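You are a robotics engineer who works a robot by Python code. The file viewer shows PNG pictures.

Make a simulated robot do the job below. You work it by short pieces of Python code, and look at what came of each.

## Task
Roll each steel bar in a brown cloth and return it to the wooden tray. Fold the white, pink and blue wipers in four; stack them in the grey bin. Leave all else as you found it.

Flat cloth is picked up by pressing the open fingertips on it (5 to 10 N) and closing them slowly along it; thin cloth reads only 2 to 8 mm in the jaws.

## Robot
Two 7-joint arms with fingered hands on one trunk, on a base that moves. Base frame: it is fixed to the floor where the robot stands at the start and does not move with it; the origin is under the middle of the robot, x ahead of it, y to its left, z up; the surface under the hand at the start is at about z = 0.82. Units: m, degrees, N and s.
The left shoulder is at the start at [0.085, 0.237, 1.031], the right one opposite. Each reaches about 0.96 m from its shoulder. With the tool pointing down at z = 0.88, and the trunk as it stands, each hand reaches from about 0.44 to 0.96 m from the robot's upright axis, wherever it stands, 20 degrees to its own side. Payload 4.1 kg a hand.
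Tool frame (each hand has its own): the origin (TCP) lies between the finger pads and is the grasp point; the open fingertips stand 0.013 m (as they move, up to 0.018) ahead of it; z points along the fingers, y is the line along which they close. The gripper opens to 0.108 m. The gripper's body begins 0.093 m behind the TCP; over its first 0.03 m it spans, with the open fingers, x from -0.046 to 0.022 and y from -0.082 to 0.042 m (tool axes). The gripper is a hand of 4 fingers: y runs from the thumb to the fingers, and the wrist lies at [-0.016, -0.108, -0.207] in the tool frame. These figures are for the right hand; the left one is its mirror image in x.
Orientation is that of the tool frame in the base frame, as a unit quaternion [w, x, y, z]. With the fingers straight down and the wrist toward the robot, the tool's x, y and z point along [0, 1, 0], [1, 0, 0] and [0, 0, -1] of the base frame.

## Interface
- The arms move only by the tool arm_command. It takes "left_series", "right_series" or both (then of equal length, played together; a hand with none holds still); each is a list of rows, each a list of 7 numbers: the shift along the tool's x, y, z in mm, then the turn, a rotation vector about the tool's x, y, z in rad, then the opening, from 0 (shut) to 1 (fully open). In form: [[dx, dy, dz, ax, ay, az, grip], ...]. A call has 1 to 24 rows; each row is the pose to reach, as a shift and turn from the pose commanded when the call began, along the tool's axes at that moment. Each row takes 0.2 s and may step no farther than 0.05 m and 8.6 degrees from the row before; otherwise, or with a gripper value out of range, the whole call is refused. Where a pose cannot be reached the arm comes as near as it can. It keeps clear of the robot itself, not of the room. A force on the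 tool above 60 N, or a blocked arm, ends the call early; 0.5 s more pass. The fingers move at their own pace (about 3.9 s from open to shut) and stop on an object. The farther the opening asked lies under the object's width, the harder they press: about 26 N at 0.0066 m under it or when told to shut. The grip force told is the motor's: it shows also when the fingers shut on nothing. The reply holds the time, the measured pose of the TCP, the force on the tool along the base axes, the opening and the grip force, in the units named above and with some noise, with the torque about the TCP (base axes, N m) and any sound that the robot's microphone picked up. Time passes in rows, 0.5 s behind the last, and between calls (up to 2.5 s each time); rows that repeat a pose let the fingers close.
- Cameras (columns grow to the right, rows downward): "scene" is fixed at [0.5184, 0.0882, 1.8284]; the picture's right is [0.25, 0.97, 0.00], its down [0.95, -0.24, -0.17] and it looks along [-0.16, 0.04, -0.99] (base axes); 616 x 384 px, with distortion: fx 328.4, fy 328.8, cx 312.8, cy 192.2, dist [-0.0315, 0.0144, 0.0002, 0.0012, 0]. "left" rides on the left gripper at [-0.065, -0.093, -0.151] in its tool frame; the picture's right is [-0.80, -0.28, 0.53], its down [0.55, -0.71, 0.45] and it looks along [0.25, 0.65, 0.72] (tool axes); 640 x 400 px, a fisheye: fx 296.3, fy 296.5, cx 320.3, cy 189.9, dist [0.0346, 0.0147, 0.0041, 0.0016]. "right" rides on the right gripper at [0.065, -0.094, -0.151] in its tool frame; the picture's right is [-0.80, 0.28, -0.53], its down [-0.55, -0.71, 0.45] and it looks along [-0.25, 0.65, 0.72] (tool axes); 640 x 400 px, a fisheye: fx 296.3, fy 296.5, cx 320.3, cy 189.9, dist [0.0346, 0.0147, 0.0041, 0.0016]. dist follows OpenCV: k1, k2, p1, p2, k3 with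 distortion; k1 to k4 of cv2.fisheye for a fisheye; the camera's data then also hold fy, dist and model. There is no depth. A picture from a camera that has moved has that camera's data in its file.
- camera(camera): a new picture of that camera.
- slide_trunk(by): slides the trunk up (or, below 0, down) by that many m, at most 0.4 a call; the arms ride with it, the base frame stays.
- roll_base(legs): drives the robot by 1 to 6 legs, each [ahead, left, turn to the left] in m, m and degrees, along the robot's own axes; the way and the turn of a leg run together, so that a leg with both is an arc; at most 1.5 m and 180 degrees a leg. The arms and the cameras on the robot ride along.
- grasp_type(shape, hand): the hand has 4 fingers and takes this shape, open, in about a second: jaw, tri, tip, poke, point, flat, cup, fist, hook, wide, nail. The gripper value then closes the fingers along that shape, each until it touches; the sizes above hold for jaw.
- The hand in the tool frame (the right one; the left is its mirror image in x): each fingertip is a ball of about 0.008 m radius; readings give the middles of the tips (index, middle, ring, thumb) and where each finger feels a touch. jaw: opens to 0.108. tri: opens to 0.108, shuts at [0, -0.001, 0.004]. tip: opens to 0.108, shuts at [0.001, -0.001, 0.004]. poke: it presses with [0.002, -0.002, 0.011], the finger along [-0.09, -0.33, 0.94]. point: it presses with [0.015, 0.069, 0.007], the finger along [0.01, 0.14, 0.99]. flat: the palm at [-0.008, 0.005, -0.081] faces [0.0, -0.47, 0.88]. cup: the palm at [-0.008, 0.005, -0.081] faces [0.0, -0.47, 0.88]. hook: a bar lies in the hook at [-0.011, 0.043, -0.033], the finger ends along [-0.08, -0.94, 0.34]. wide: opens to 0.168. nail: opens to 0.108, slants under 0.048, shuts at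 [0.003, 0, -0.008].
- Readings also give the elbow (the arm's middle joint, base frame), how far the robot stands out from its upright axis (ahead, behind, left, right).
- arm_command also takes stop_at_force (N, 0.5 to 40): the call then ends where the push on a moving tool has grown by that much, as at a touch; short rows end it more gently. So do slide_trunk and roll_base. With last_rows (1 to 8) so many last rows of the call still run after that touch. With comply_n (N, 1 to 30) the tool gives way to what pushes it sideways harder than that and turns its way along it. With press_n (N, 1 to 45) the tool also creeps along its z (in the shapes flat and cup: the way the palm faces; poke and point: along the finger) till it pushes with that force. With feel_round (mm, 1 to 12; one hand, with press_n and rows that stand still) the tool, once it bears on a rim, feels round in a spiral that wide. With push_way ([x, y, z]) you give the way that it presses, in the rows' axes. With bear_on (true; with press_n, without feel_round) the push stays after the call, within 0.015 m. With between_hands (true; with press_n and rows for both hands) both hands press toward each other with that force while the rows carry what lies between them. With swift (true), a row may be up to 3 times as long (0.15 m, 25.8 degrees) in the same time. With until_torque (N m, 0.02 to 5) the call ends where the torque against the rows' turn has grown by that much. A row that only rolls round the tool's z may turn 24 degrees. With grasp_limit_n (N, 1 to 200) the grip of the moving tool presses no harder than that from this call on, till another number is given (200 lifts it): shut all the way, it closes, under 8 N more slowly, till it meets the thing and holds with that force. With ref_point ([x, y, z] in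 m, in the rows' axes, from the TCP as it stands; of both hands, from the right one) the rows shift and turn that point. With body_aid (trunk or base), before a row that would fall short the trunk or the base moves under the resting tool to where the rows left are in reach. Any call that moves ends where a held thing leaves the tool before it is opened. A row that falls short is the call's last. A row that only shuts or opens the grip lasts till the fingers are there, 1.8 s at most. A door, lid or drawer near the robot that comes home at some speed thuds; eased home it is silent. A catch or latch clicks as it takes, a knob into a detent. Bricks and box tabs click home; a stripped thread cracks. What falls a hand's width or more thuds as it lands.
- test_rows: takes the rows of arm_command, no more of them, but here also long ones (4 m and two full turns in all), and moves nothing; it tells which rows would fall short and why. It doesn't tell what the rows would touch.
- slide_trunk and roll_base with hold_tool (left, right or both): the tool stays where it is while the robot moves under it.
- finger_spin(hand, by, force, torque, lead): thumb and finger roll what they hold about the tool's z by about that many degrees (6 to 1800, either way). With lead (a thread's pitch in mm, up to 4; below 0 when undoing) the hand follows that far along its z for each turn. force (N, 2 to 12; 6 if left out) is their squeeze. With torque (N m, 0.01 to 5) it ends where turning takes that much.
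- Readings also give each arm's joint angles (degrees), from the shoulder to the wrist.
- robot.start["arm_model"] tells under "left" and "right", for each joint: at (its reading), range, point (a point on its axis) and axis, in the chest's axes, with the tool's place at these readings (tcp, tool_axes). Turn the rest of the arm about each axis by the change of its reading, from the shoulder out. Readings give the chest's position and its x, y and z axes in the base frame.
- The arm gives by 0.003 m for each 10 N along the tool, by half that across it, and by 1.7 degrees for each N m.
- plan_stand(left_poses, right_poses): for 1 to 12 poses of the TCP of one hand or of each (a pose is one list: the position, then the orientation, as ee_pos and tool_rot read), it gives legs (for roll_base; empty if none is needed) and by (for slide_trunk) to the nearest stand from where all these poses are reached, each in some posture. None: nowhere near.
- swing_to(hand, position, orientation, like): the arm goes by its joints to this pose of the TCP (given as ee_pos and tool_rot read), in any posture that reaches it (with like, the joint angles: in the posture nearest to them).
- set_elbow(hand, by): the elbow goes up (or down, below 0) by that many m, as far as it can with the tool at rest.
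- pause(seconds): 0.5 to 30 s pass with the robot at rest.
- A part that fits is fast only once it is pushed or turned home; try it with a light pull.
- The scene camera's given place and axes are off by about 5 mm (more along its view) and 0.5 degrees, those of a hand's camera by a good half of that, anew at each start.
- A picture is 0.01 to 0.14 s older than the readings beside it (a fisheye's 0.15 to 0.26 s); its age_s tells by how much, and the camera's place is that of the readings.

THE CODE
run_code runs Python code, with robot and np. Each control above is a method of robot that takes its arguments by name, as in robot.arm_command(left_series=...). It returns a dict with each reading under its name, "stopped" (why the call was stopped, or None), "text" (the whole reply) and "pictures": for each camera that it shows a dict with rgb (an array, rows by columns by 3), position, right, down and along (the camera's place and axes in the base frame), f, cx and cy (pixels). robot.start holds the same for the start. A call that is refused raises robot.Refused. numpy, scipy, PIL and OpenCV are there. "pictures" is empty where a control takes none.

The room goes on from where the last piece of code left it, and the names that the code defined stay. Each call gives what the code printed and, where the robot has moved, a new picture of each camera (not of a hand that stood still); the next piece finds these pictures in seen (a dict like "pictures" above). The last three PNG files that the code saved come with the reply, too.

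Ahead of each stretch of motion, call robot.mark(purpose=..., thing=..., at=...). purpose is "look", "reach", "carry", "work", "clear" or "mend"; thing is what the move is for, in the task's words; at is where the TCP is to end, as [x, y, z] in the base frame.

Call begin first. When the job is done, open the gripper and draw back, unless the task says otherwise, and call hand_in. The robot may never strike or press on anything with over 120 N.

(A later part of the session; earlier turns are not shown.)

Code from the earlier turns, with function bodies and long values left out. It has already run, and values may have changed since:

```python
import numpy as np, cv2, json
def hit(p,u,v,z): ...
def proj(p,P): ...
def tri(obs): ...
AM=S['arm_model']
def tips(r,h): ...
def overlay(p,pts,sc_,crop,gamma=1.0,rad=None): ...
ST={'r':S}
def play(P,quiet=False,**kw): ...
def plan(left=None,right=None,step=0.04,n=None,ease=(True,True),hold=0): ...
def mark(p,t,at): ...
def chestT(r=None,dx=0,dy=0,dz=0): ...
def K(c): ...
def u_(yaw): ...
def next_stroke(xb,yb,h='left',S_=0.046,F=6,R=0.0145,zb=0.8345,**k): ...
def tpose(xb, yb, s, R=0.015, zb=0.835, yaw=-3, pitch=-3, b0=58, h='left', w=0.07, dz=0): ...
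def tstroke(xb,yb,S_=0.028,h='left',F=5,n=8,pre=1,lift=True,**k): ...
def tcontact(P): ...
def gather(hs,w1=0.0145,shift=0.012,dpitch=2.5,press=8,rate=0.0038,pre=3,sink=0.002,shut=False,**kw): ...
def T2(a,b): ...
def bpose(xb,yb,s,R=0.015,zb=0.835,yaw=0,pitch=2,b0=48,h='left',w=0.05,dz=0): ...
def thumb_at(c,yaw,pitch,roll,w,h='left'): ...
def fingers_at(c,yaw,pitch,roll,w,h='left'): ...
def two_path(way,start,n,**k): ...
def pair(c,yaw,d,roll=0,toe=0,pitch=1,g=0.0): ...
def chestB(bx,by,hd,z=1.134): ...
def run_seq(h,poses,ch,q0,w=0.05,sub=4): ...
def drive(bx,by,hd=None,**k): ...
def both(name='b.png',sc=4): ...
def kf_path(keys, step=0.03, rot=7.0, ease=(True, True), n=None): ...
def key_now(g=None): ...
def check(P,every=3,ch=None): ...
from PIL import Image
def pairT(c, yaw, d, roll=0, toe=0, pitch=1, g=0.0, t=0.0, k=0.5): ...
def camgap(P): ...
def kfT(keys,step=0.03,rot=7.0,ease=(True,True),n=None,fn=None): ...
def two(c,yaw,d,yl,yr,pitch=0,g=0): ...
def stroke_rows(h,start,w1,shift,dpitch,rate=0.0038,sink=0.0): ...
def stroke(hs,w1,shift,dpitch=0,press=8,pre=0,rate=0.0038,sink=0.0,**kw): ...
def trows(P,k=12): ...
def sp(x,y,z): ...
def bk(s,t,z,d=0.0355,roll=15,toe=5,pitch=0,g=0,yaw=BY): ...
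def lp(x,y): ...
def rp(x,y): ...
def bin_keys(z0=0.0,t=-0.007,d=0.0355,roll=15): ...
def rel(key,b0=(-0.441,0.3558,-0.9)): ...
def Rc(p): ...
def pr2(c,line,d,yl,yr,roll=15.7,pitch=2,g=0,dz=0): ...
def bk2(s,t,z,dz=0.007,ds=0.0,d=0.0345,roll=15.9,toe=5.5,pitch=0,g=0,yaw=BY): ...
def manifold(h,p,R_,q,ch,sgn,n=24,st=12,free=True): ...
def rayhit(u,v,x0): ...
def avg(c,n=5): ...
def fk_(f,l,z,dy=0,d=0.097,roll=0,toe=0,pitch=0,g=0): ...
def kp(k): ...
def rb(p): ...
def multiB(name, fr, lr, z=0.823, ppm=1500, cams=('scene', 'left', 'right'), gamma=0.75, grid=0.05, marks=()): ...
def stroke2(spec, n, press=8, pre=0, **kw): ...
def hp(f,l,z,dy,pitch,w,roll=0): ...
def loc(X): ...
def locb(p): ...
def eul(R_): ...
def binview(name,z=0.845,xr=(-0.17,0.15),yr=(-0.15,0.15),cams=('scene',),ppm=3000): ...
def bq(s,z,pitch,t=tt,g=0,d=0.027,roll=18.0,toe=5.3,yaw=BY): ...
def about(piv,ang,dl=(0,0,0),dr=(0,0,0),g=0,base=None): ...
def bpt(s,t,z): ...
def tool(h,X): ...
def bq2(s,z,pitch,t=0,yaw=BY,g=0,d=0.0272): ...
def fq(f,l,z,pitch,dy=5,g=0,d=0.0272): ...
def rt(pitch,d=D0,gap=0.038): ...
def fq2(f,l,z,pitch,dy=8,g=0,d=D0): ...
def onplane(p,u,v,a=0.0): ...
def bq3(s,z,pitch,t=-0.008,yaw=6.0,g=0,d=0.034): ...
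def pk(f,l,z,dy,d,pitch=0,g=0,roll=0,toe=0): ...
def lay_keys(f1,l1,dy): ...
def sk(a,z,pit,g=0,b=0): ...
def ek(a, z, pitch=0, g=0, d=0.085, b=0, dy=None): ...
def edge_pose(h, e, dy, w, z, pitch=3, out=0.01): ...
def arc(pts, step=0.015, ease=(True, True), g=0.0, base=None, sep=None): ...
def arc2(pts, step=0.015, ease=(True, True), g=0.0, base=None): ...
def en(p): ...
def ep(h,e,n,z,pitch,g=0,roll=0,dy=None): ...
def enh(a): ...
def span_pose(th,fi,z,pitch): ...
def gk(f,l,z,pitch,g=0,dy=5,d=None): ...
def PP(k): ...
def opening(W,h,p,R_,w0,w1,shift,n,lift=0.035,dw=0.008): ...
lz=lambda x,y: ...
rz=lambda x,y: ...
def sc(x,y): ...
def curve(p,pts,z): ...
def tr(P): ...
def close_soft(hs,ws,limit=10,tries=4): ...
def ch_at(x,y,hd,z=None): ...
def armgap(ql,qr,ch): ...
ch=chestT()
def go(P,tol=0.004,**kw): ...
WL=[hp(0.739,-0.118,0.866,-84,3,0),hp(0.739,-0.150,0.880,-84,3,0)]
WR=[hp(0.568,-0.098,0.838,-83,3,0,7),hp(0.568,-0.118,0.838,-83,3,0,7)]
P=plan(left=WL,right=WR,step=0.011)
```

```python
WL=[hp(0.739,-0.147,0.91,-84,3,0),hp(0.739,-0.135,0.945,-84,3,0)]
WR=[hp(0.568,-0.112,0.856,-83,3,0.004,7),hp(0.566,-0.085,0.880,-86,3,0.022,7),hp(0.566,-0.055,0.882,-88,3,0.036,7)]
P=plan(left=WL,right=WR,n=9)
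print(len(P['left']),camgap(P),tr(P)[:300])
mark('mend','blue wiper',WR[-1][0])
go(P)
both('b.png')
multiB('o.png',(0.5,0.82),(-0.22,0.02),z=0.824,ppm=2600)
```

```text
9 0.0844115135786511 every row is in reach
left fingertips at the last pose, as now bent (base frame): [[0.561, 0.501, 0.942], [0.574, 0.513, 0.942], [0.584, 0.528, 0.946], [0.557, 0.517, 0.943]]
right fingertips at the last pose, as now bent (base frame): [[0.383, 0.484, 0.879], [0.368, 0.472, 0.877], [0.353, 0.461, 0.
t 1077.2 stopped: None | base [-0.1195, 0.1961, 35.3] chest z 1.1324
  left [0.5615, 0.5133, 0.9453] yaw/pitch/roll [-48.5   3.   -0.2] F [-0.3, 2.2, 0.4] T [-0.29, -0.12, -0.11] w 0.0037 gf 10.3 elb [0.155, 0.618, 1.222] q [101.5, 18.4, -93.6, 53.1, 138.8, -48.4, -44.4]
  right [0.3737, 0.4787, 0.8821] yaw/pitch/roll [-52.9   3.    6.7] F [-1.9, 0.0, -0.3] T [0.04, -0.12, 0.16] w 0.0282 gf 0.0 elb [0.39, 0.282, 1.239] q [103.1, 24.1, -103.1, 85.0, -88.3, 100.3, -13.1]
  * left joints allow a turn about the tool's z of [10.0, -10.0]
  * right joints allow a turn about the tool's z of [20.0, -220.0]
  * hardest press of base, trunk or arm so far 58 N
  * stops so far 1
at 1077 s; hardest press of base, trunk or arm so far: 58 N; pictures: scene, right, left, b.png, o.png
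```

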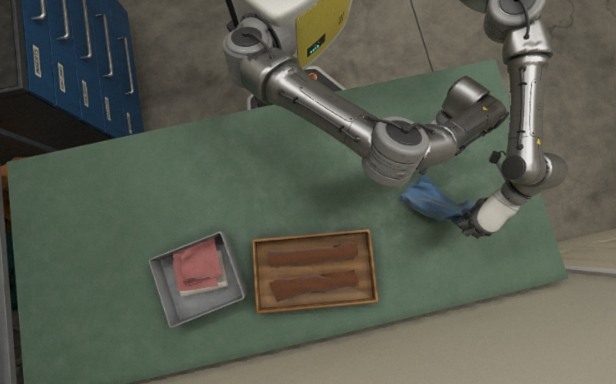

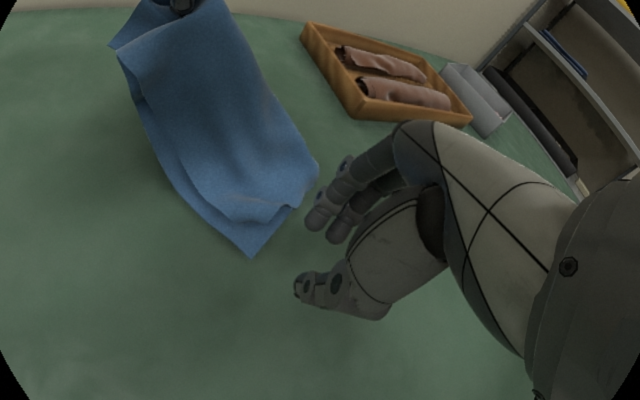

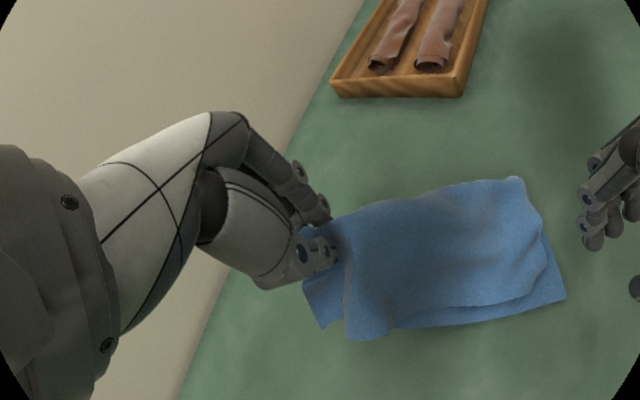

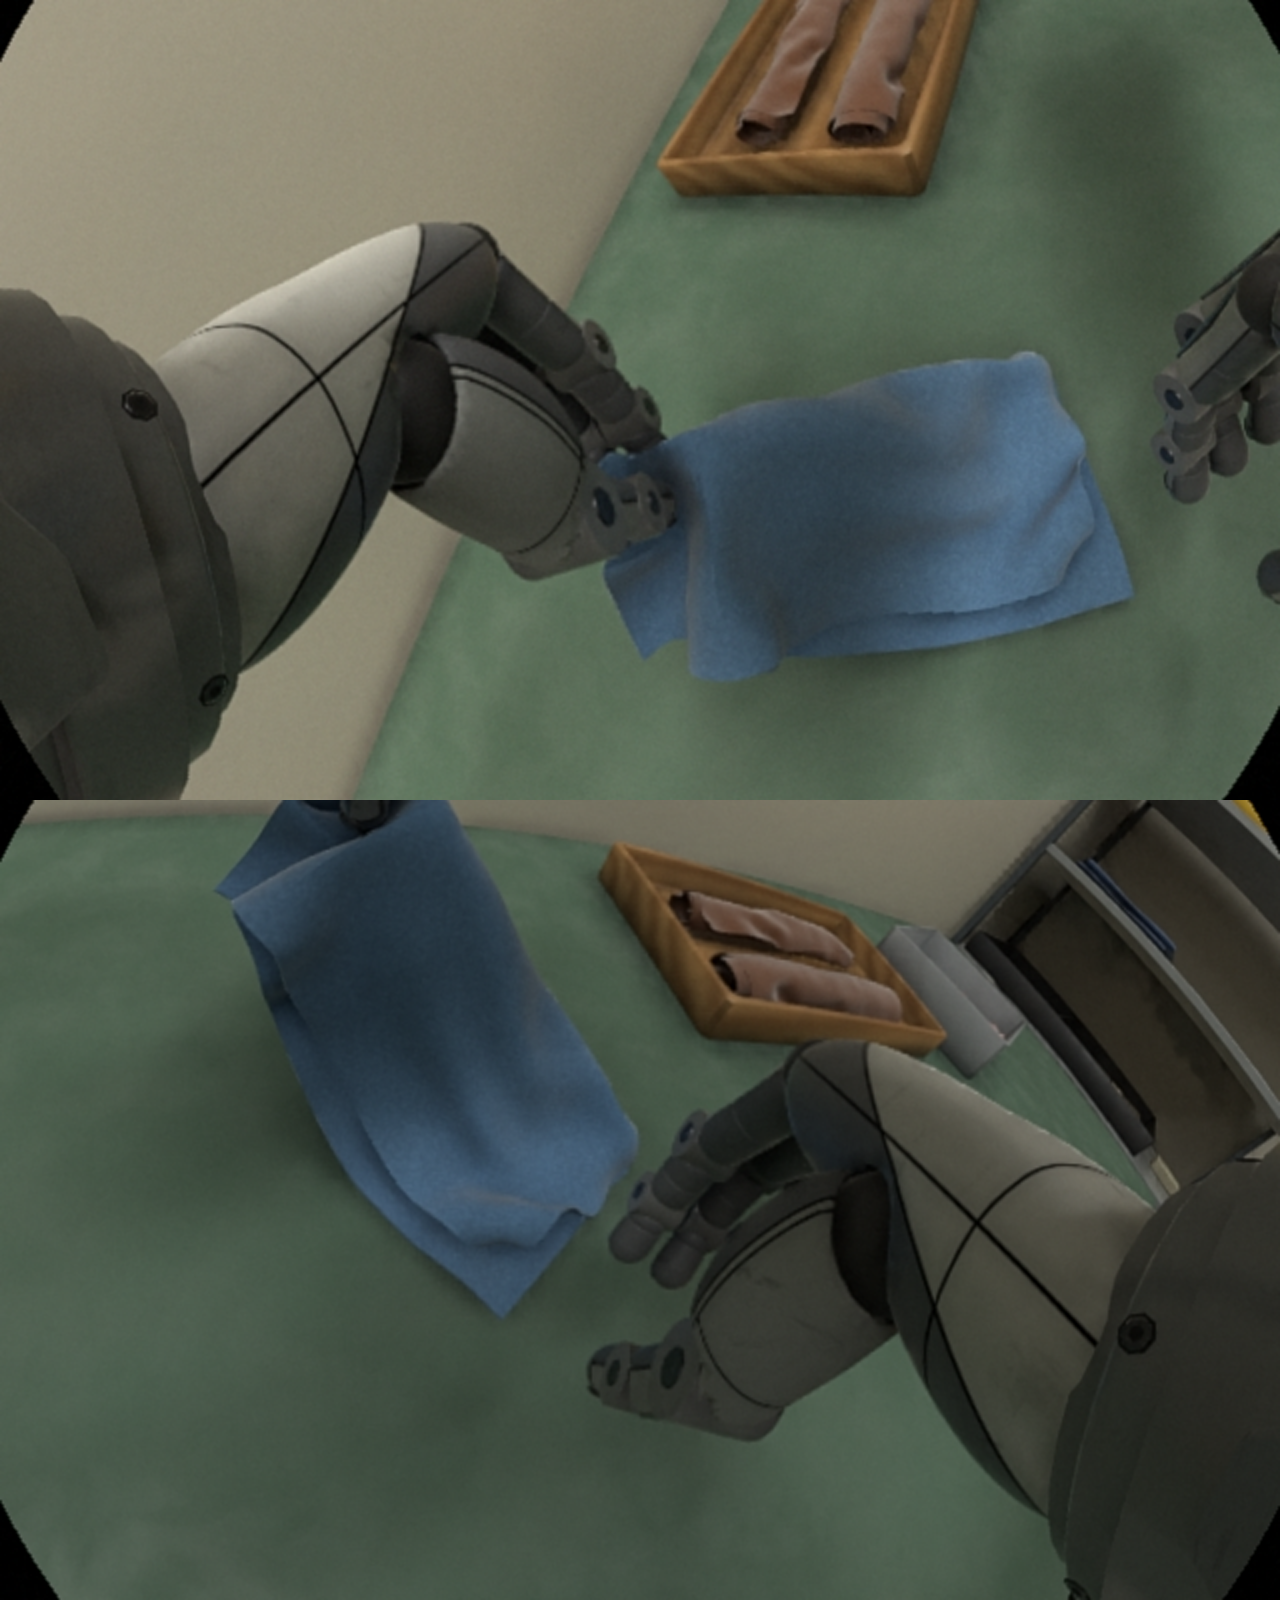

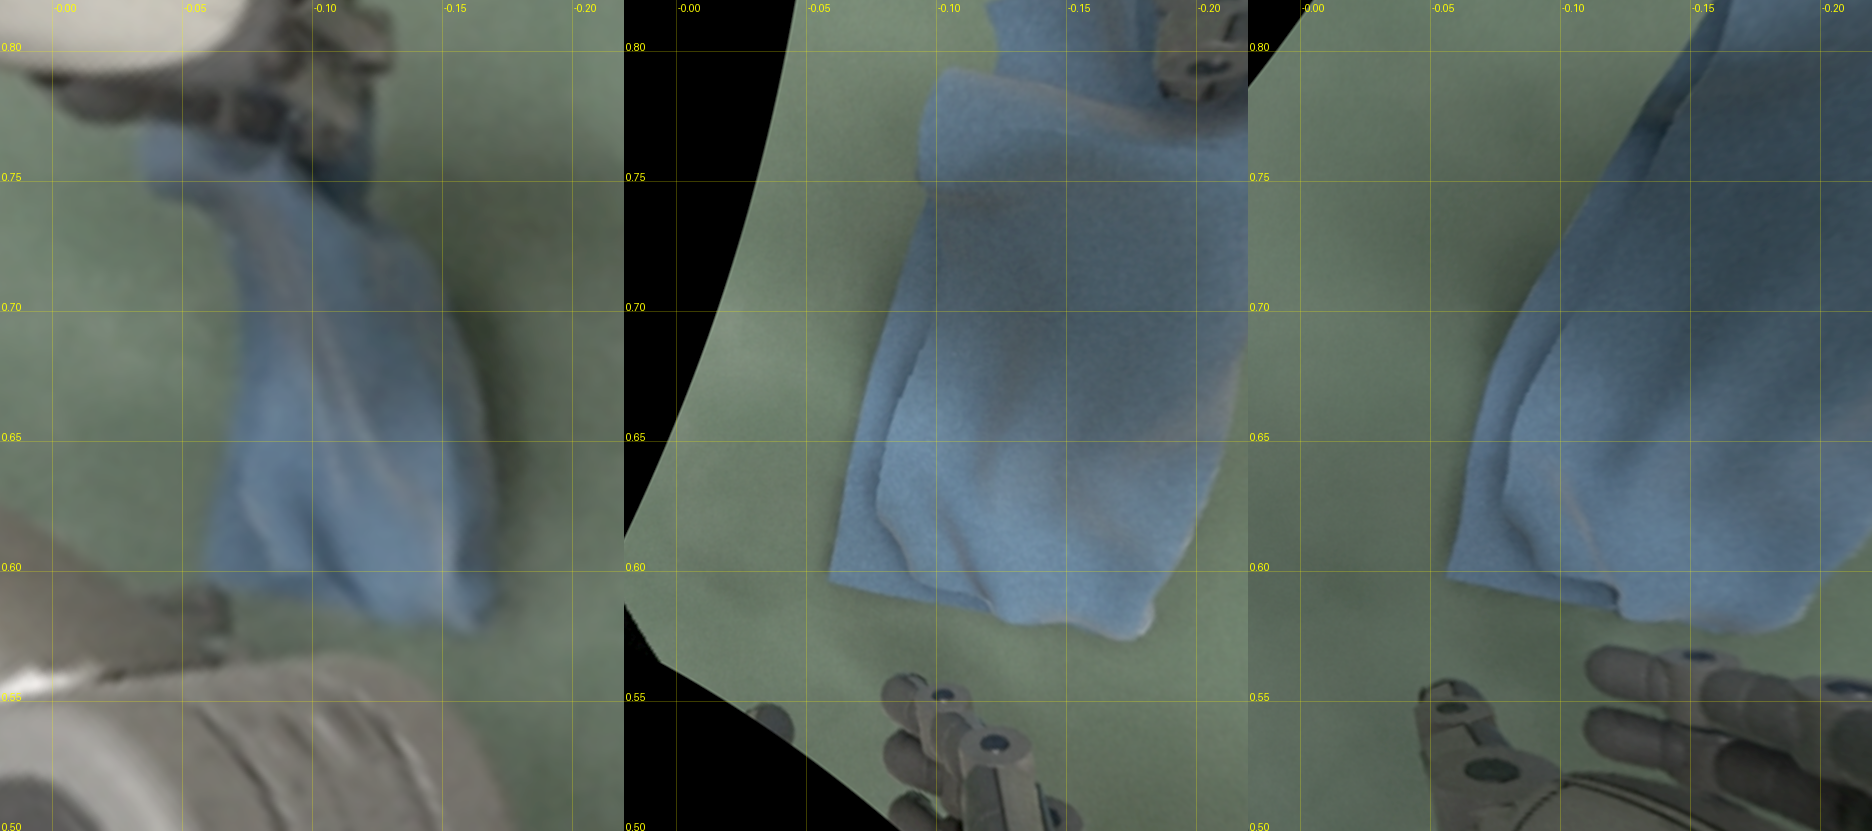

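```python
WL=[hp(0.735,-0.13,0.99,-84,3,0),hp(0.715,-0.125,1.07,-80,3,0)]
P=plan(left=WL,step=0.02)
print(len(P['left']),tr(P)[:300])
mark('mend','blue wiper',WL[-1][0])
go(P)
for c in ['left','right','scene']: avg(c,5)
Image.fromarray(np.vstack([overlay(K('left'),[],2,(0,0,640,400),0.8),overlay(K('right'),[],2,(0,0,640,400),0.8)])).save('b.png')
```

```text
9 every row is in reach
left fingertips at the last pose, as now bent (base frame): [[0.536, 0.495, 1.067], [0.548, 0.508, 1.067], [0.558, 0.523, 1.071], [0.531, 0.51, 1.068]]
t 1080.3 stopped: None | base [-0.1195, 0.1961, 35.3] chest z 1.1324
  left [0.5355, 0.5066, 1.0701] yaw/pitch/roll [-44.6   3.    0.1] F [0.9, 2.4, -0.2] T [-0.35, -0.01, -0.25] w 0.0037 gf 10.2 elb [0.118, 0.635, 1.304] q [111.5, 27.2, -92.1, 64.7, 137.1, -49.8, -30.8]
  * left joints allow a turn about the tool's z of [30.0, -50.0]
  * hardest press of base, trunk or arm so far 58 N
  * stops so far 1
at 1081 s; hardest press of base, trunk or arm so far: 58 N; pictures: scene, left, b.png
```

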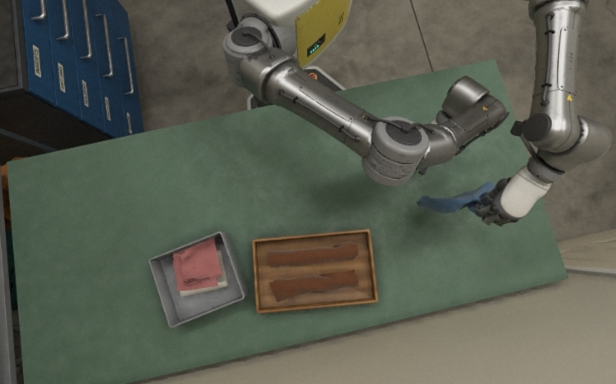

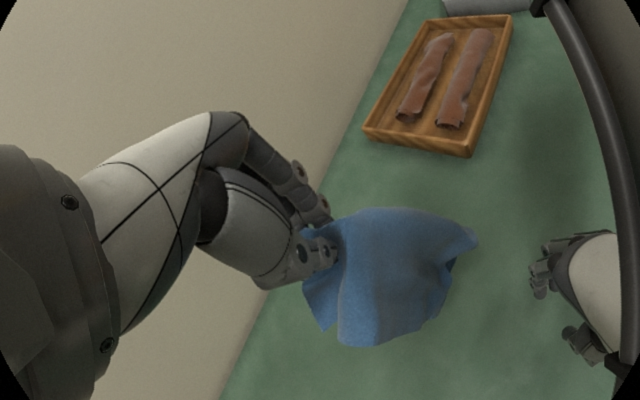

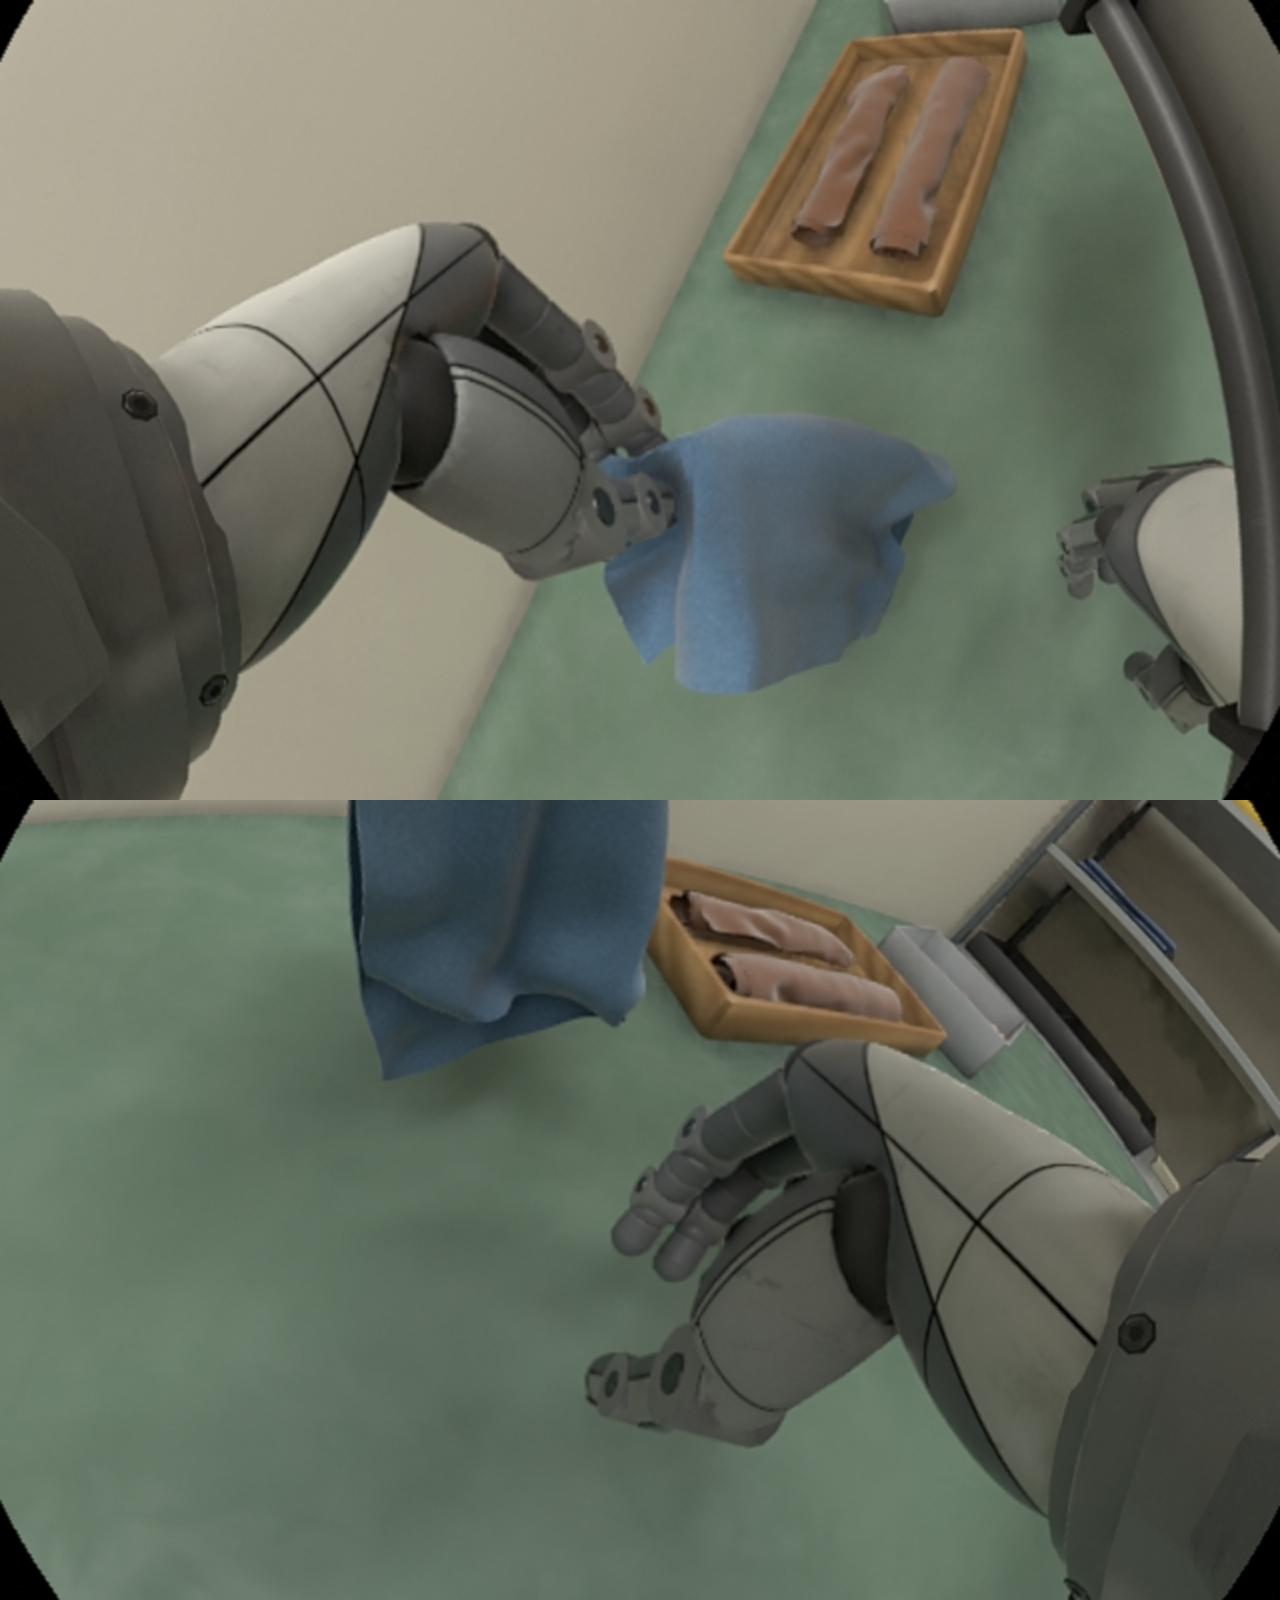

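```python
a=enh(overlay(K('left'),[],5,(290,190,490,360),0.8))
b=enh(overlay(K('right'),[],5,(160,0,340,170),0.7))
Image.fromarray(np.hstack([a,b])).save('zc.png')
Image.fromarray(enh(overlay(K('scene'),[],11,(405,160,525,235),0.8))).save('zd.png')
print([rb(K(c)['position']) for c in ('left','right')])
```

```text
[array([ 0.63 , -0.033,  1.217]), array([0.613, 0.048, 1.036])]
at 1081 s; hardest press of base, trunk or arm so far: 58 N; pictures: zc.png, zd.png
```

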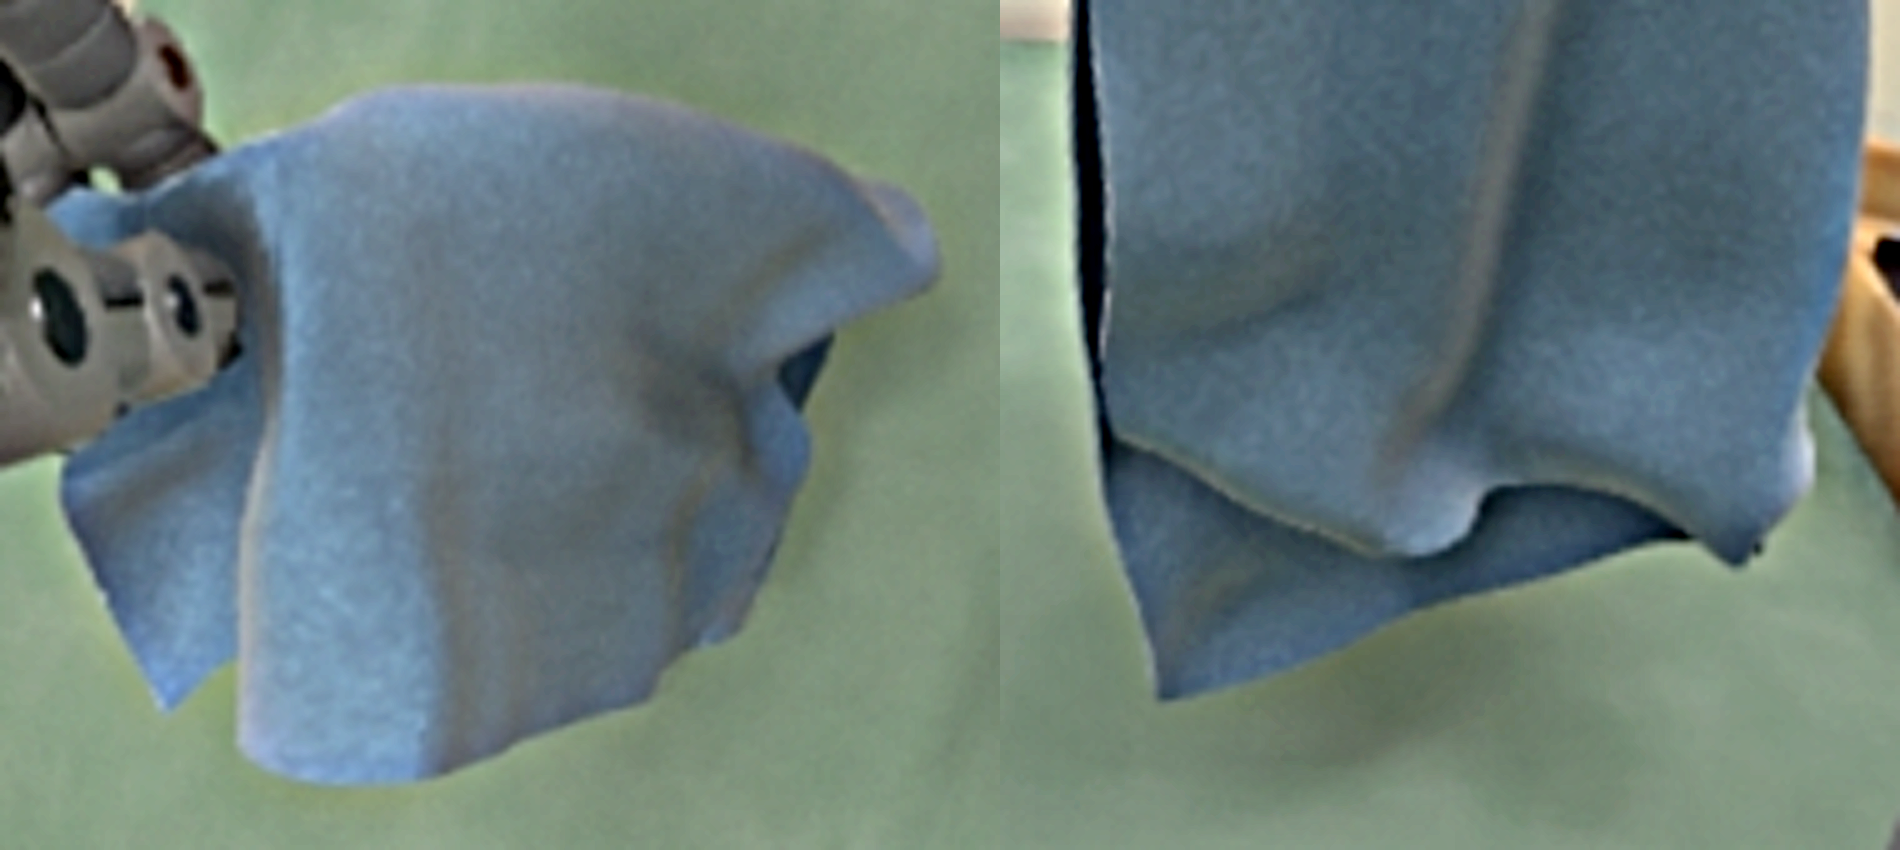

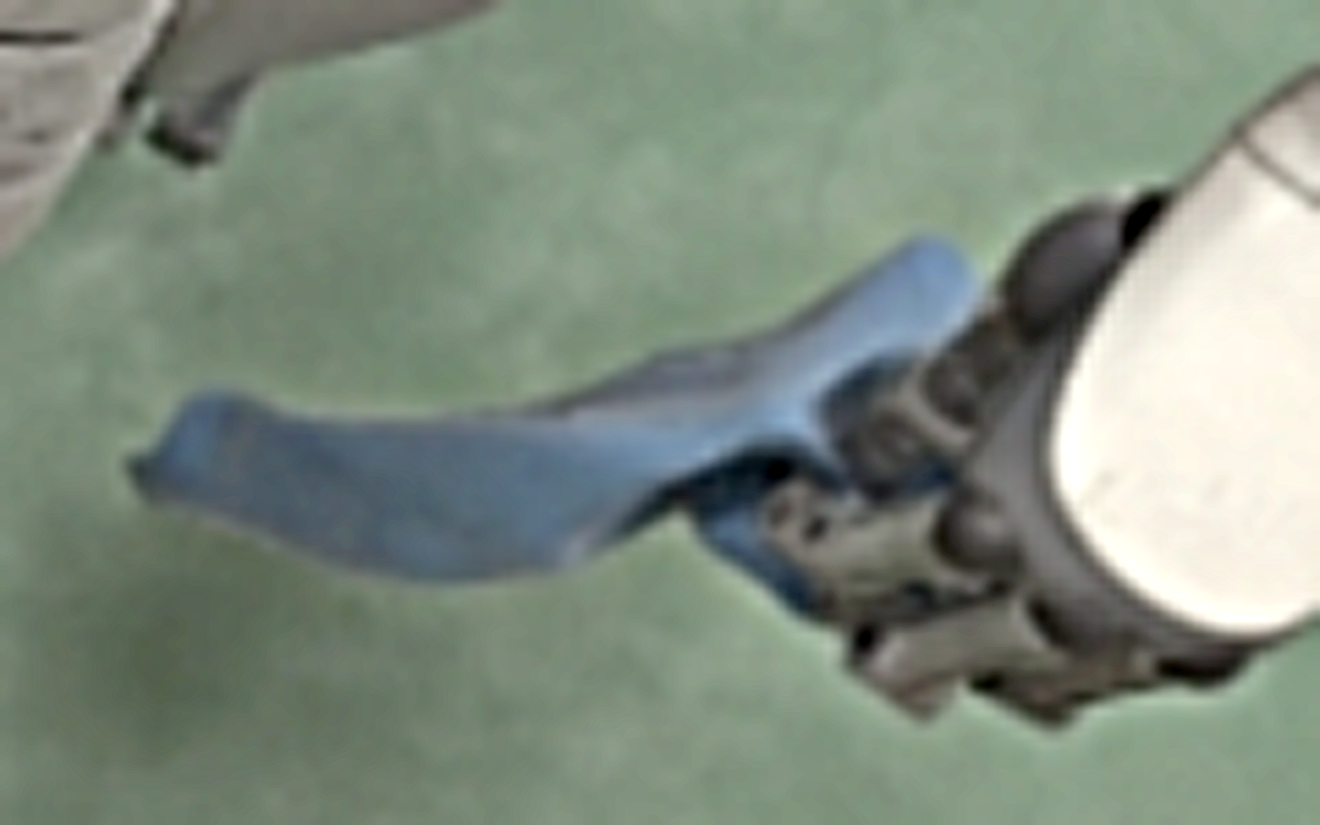

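```python
pl,pr,ps=K('left'),K('right'),K('scene')
L=lambda x,y:(pl,290+x/5-.5,190+y/5-.5); R=lambda x,y:(pr,160+(x-1000)/5-.5,y/5-.5); Sx=lambda x,y:(ps,405+x/11-.5,160+y/11-.5)
for n,o in [('crease bump',[L(935,250),R(1810,465),Sx(200,400)]),('rim low',[L(805,450),R(1440,553)]),('apex',[L(650,700),R(1110,430)]),('apex2',[L(700,645),R(1110,430)]),('C',[L(735,635),R(1160,698)]),('arch',[L(780,372),R(1490,487)])]:
    X,e=tri(o); print(n,rb(X),e)
for z in np.arange(0.83,0.90,0.01):
    X=hit(*R(1160,698),z); uv=proj(pl,X)[0]; print(round(z,2),rb(X),((uv+.5-[290,190])*5).round())
```

```text
crease bump [ 0.617 -0.151  0.922] [0.0021, 0.0015, 0.0014]
rim low [ 0.659 -0.13   0.888] [0.0004, 0.0004]
apex [ 0.698 -0.085  0.915] [0.0031, 0.0031]
apex2 [ 0.692 -0.09   0.913] [0.0042, 0.0042]
C [ 0.689 -0.103  0.855] [0.0016, 0.0016]
arch [ 0.659 -0.148  0.891] [0.0013, 0.0013]
0.83 [ 0.698 -0.124  0.83 ] [707. 577.]
0.84 [ 0.694 -0.116  0.84 ] [722. 596.]
0.85 [ 0.69  -0.107  0.85 ] [738. 616.]
0.86 [ 0.686 -0.099  0.86 ] [755. 638.]
0.87 [ 0.682 -0.091  0.87 ] [774. 662.]
0.88 [ 0.677 -0.082  0.88 ] [794. 687.]
0.89 [ 0.673 -0.074  0.89 ] [815. 714.]
0.9 [ 0.669 -0.066  0.9  ] [838. 743.]
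at 1081 s; hardest press of base, trunk or arm so far: 58 N; pictures: none, as the robot has not moved
```

```python
ch=chestT()
for (f,l) in [(0.68,0.0),(0.68,-0.08),(0.66,0.08)]:
  for phi in (-30,-15,0,15):
    yl=-80+(180+phi-33)
    oL=run_seq('left',[hp(0.70,-0.08,1.12,-50,3,0),hp(f,l,1.15,-10,3,0),hp(f,l,1.17,yl,3,0)],ch,ST['r']['left_joint angles'],w=0.02,sub=5)
    for roll in (70,90):
        tgt=np.array([f,l])-0.04*np.array([np.cos(np.radians(phi)),np.sin(np.radians(phi))])
        oR=run_seq('right',[hp(0.55,-0.05,0.93,-88,3,0,35),hp(tgt[0]-0.05,tgt[1],1.0,phi-90,0,0,roll),hp(*tgt,1.0,phi-90,0,0,roll),hp(*tgt,0.93,phi-90,0,0,roll)],ch,ST['r']['right_joint angles'],w=0.02,sub=5)
        print((f,l),phi,roll,'L err %.3f m'%max(x[0] for x in oL),[round(x[1]) for x in oL],'R err %.3f m'%max(x[0] for x in oR),[(round(x[1]),x[2]) for x in oR],'clr',min(x[3] for x in oR),'gap %.3f'%armgap(oL[-1][4],oR[2][4],ch))
```

```text
(0.68, 0.0) -30 70 L err 0.000 m [28, 28, 24] R err 0.000 m [(18, 5), (6, 5), (6, 5), (5, 5)] clr 0.115 gap 0.035
(0.68, 0.0) -30 90 L err 0.000 m [28, 28, 24] R err 0.005 m [(18, 5), (0, 5), (0, 5), (0, 5)] clr 0.043 gap 0.077
(0.68, 0.0) -15 70 L err 0.000 m [28, 28, 18] R err 0.000 m [(18, 5), (13, 5), (14, 5), (15, 5)] clr 0.117 gap 0.021
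(0.68, 0.0) -15 90 L err 0.000 m [28, 28, 18] R err 0.000 m [(18, 5), (7, 5), (8, 5), (6, 5)] clr 0.045 gap 0.050
(0.68, 0.0) 0 70 L err 0.000 m [28, 28, 12] R err 0.000 m [(18, 5), (19, 5), (20, 5), (21, 5)] clr 0.118 gap 0.024
(0.68, 0.0) 0 90 L err 0.000 m [28, 28, 12] R err 0.000 m [(18, 5), (11, 5), (13, 5), (12, 5)] clr 0.047 gap 0.035
(0.68, 0.0) 15 70 L err 0.000 m [28, 28, 4] R err 0.000 m [(18, 5), (22, 5), (23, 2), (23, 2)] clr 0.118 gap 0.037
(0.68, 0.0) 15 90 L err 0.000 m [28, 28, 4] R err 0.000 m [(18, 5), (13, 5), (15, 2), (14, 2)] clr 0.049 gap 0.025
(0.68, -0.08) -30 70 L err 0.000 m [28, 29, 23] R err 0.000 m [(18, 5), (10, 5), (10, 5), (10, 5)] clr 0.117 gap -0.007
(0.68, -0.08) -30 90 L err 0.000 m [28, 29, 23] R err 0.000 m [(18, 5), (4, 5), (4, 5), (2, 5)] clr 0.045 gap 0.030
(0.68, -0.08) -15 70 L err 0.000 m [28, 29, 16] R err 0.000 m [(18, 5), (16, 5), (16, 5), (17, 5)] clr 0.118 gap -0.012
(0.68, -0.08) -15 90 L err 0.000 m [28, 29, 16] R err 0.000 m [(18, 5), (9, 5), (10, 5), (9, 5)] clr 0.047 gap 0.008
(0.68, -0.08) 0 70 L err 0.000 m [28, 29, 8] R err 0.000 m [(18, 5), (19, 5), (20, 2), (20, 2)] clr 0.119 gap -0.008
(0.68, -0.08) 0 90 L err 0.000 m [28, 29, 8] R err 0.000 m [(18, 5), (12, 5), (13, 2), (12, 2)] clr 0.049 gap -0.014
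(0.68, -0.08) 15 70 L err 0.018 m [28, 29, 0] R err 0.000 m [(18, 5), (21, 5), (22, 2), (20, 2)] clr 0.119 gap -0.014
(0.68, -0.08) 15 90 L err 0.018 m [28, 29, 0] R err 0.000 m [(18, 5), (11, 5), (11, 2), (9, 2)] clr 0.05 gap -0.051
(0.66, 0.08) -30 70 L err 0.000 m [28, 28, 24] R err 0.003 m [(18, 5), (0, 5), (0, 5), (0, 5)] clr 0.114 gap 0.066
(0.66, 0.08) -30 90 L err 0.000 m [28, 28, 24] R err 0.081 m [(18, 5), (0, 1), (0, 1), (-1, 3)] clr 0.064 gap 0.101
(0.66, 0.08) -15 70 L err 0.000 m [28, 28, 19] R err 0.000 m [(18, 5), (10, 5), (10, 5), (9, 1)] clr 0.116 gap 0.043
(0.66, 0.08) -15 90 L err 0.000 m [28, 28, 19] R err 0.000 m [(18, 5), (3, 5), (4, 5), (2, 5)] clr 0.043 gap 0.082
(0.66, 0.08) 0 70 L err 0.000 m [28, 28, 13] R err 0.000 m [(18, 5), (17, 5), (18, 5), (15, 1)] clr 0.117 gap 0.046
(0.66, 0.08) 0 90 L err 0.000 m [28, 28, 13] R err 0.000 m [(18, 5), (9, 1), (9, 1), (7, 1)] clr 0.045 gap 0.068
(0.66, 0.08) 15 70 L err 0.000 m [28, 28, 8] R err 0.000 m [(18, 5), (22, 5), (23, 5), (21, 1)] clr 0.118 gap 0.055
(0.66, 0.08) 15 90 L err 0.000 m [28, 28, 8] R err 0.000 m [(18, 5), (13, 5), (14, 1), (12, 1)] clr 0.047 gap 0.063
at 1081 s; hardest press of base, trunk or arm so far: 58 N; pictures: none, as the robot has not moved
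```

```python
WL=[hp(0.71,-0.09,1.115,-55,3,0),hp(0.695,-0.01,1.16,0,3,0),hp(0.68,0.06,1.17,57,3,0)]
WR=[hp(0.555,-0.055,0.915,-91,2,0.036,30),hp(0.56,-0.05,0.95,-96,1,0.036,55),hp(0.585,-0.04,0.975,-100,0,0.036,75)]
P=plan(left=WL,right=WR,step=0.03)
print(len(P['left']),tr(P)[:300]); check(P)
t=tr(P)
if t.startswith('every'):
    mark('mend','blue wiper',WR[-1][0])
    go(P)
    for c in ['left','right','scene']: avg(c,3)
    Image.fromarray(np.vstack([overlay(K('left'),[],2,(0,0,640,400),0.8),overlay(K('right'),[],2,(0,0,640,400),0.8)])).save('b.png')
```

```text
29 every row is in reach
left fingertips at the last pose, as now bent (base frame): [[0.407, 0.645, 1.167], [0.39, 0.645, 1.167], [0.372, 0.64, 1.171], [0.401, 0.631, 1.168]]
right fingertips at the last pose, as now bent (base frame): [[0.397, 0.482, 0.983], [0.392, 0.48, 0.965], [0.385, 0.475, 0.948
left err 0.0000 margin [(33, 7), (29, 7), (28, 7), (33, 7), (43, 3), (43, 5), (33, 5), (25, 5), (19, 5), (18, 5)] clear 0.286 [ 128.   35. -104.   88.  100.  -97.  125.]
right err 0.0000 margin [(17, 5), (21, 5), (23, 5), (24, 5), (23, 5), (22, 5), (21, 5), (19, 5), (17, 5), (16, 5)] clear 0.147 [ 125.    1. -126.   95.  -96.   99.   56.]
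t 1088.7 stopped: None | base [-0.1195, 0.1961, 35.3] chest z 1.1326
  left [0.3988, 0.6373, 1.1703] yaw/pitch/roll [92.4  2.9  0.2] F [-0.5, 2.3, 0.6] T [-0.43, -0.19, -0.02] w 0.0013 gf 10.1 elb [0.051, 0.535, 1.456] q [141.6, 26.8, -126.1, 86.6, 116.4, -80.7, 119.4]
  right [0.3805, 0.5019, 0.975] yaw/pitch/roll [-65.   -0.2  74.9] F [-0.1, 1.7, 0.2] T [-0.16, 0.2, -0.16] w 0.0328 gf 0.1 elb [0.259, 0.374, 1.297] q [120.7, 4.3, -121.2, 95.5, -100.9, 104.8, 55.5]
  * left joints allow a turn about the tool's z of [190.0, -50.0]
  * right joints allow a turn about the tool's z of [170.0, 0.0]
  * hardest press of base, trunk or arm so far 58 N
  * stops so far 1
at 1089 s; hardest press of base, trunk or arm so far: 58 N; pictures: scene, right, left, b.png
```

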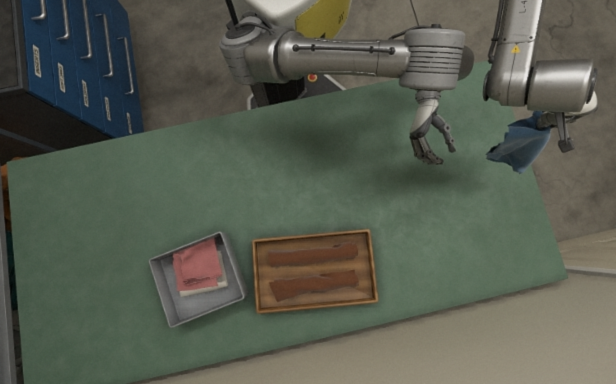

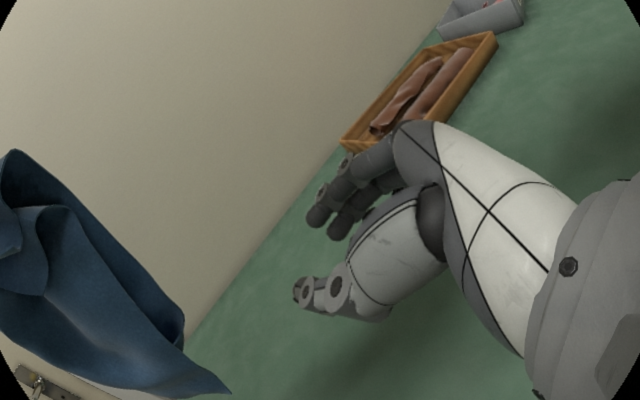

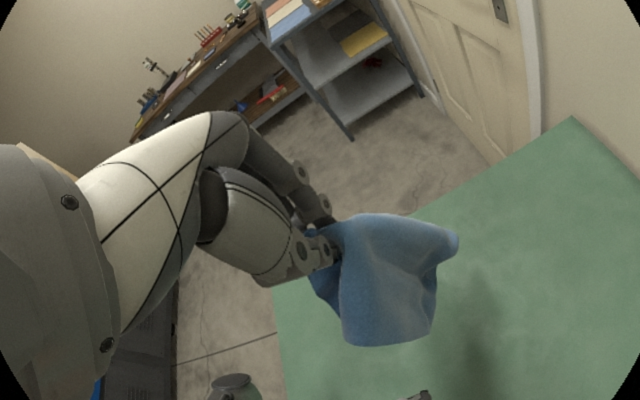

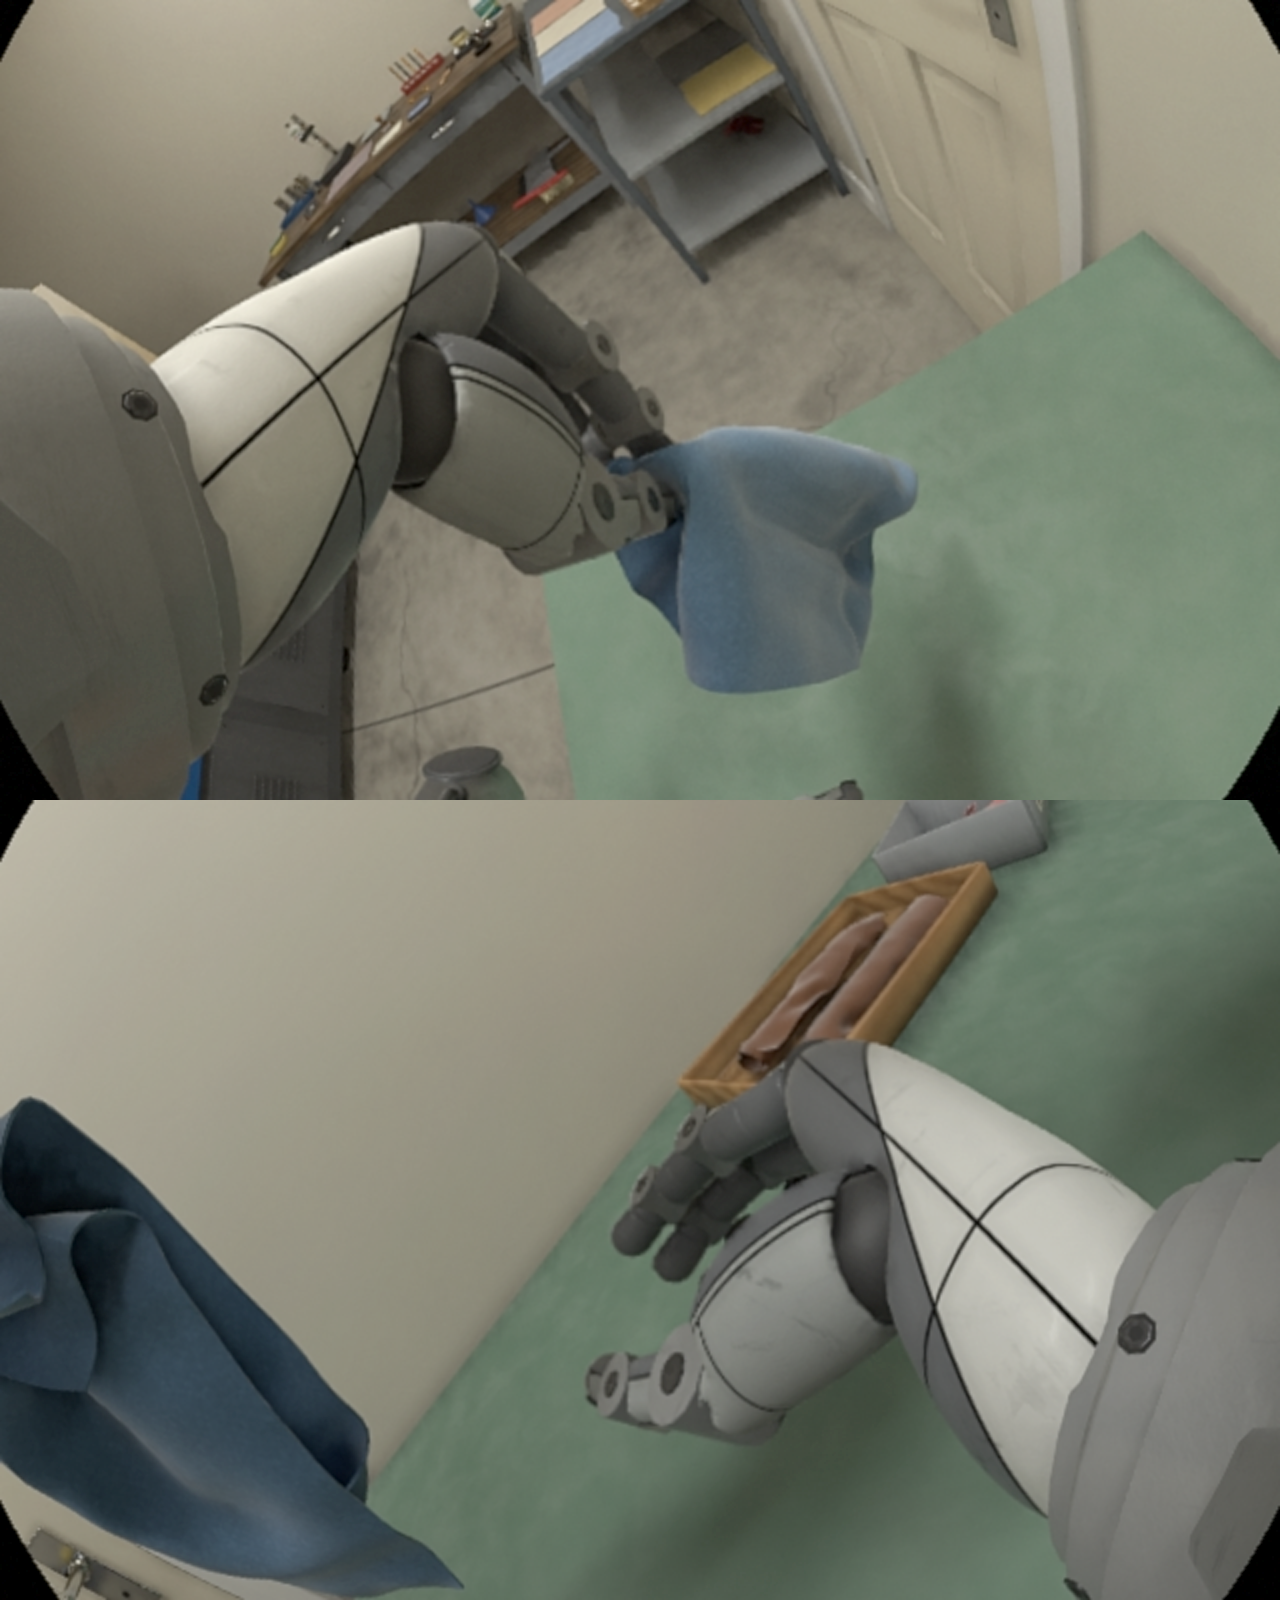

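```python
for c in ['left','right','scene']: avg(c,8)
a=overlay(K('right'),[],4,(0,130,270,400),0.5)
Image.fromarray(enh(a)).save('zc.png')
b=enh(overlay(K('left'),[],5,(290,190,490,360),0.8))
c_=enh(overlay(K('scene'),[],10,(470,100,570,185),0.7))
Image.fromarray(np.hstack([b,c_])).save('zd.png')
print([rb(K(c)['position']) for c in ('left','right')])
```

```text
[array([ 0.676, -0.063,  1.317]), array([0.474, 0.075, 1.08 ])]
at 1089 s; hardest press of base, trunk or arm so far: 58 N; pictures: zc.png, zd.png
```

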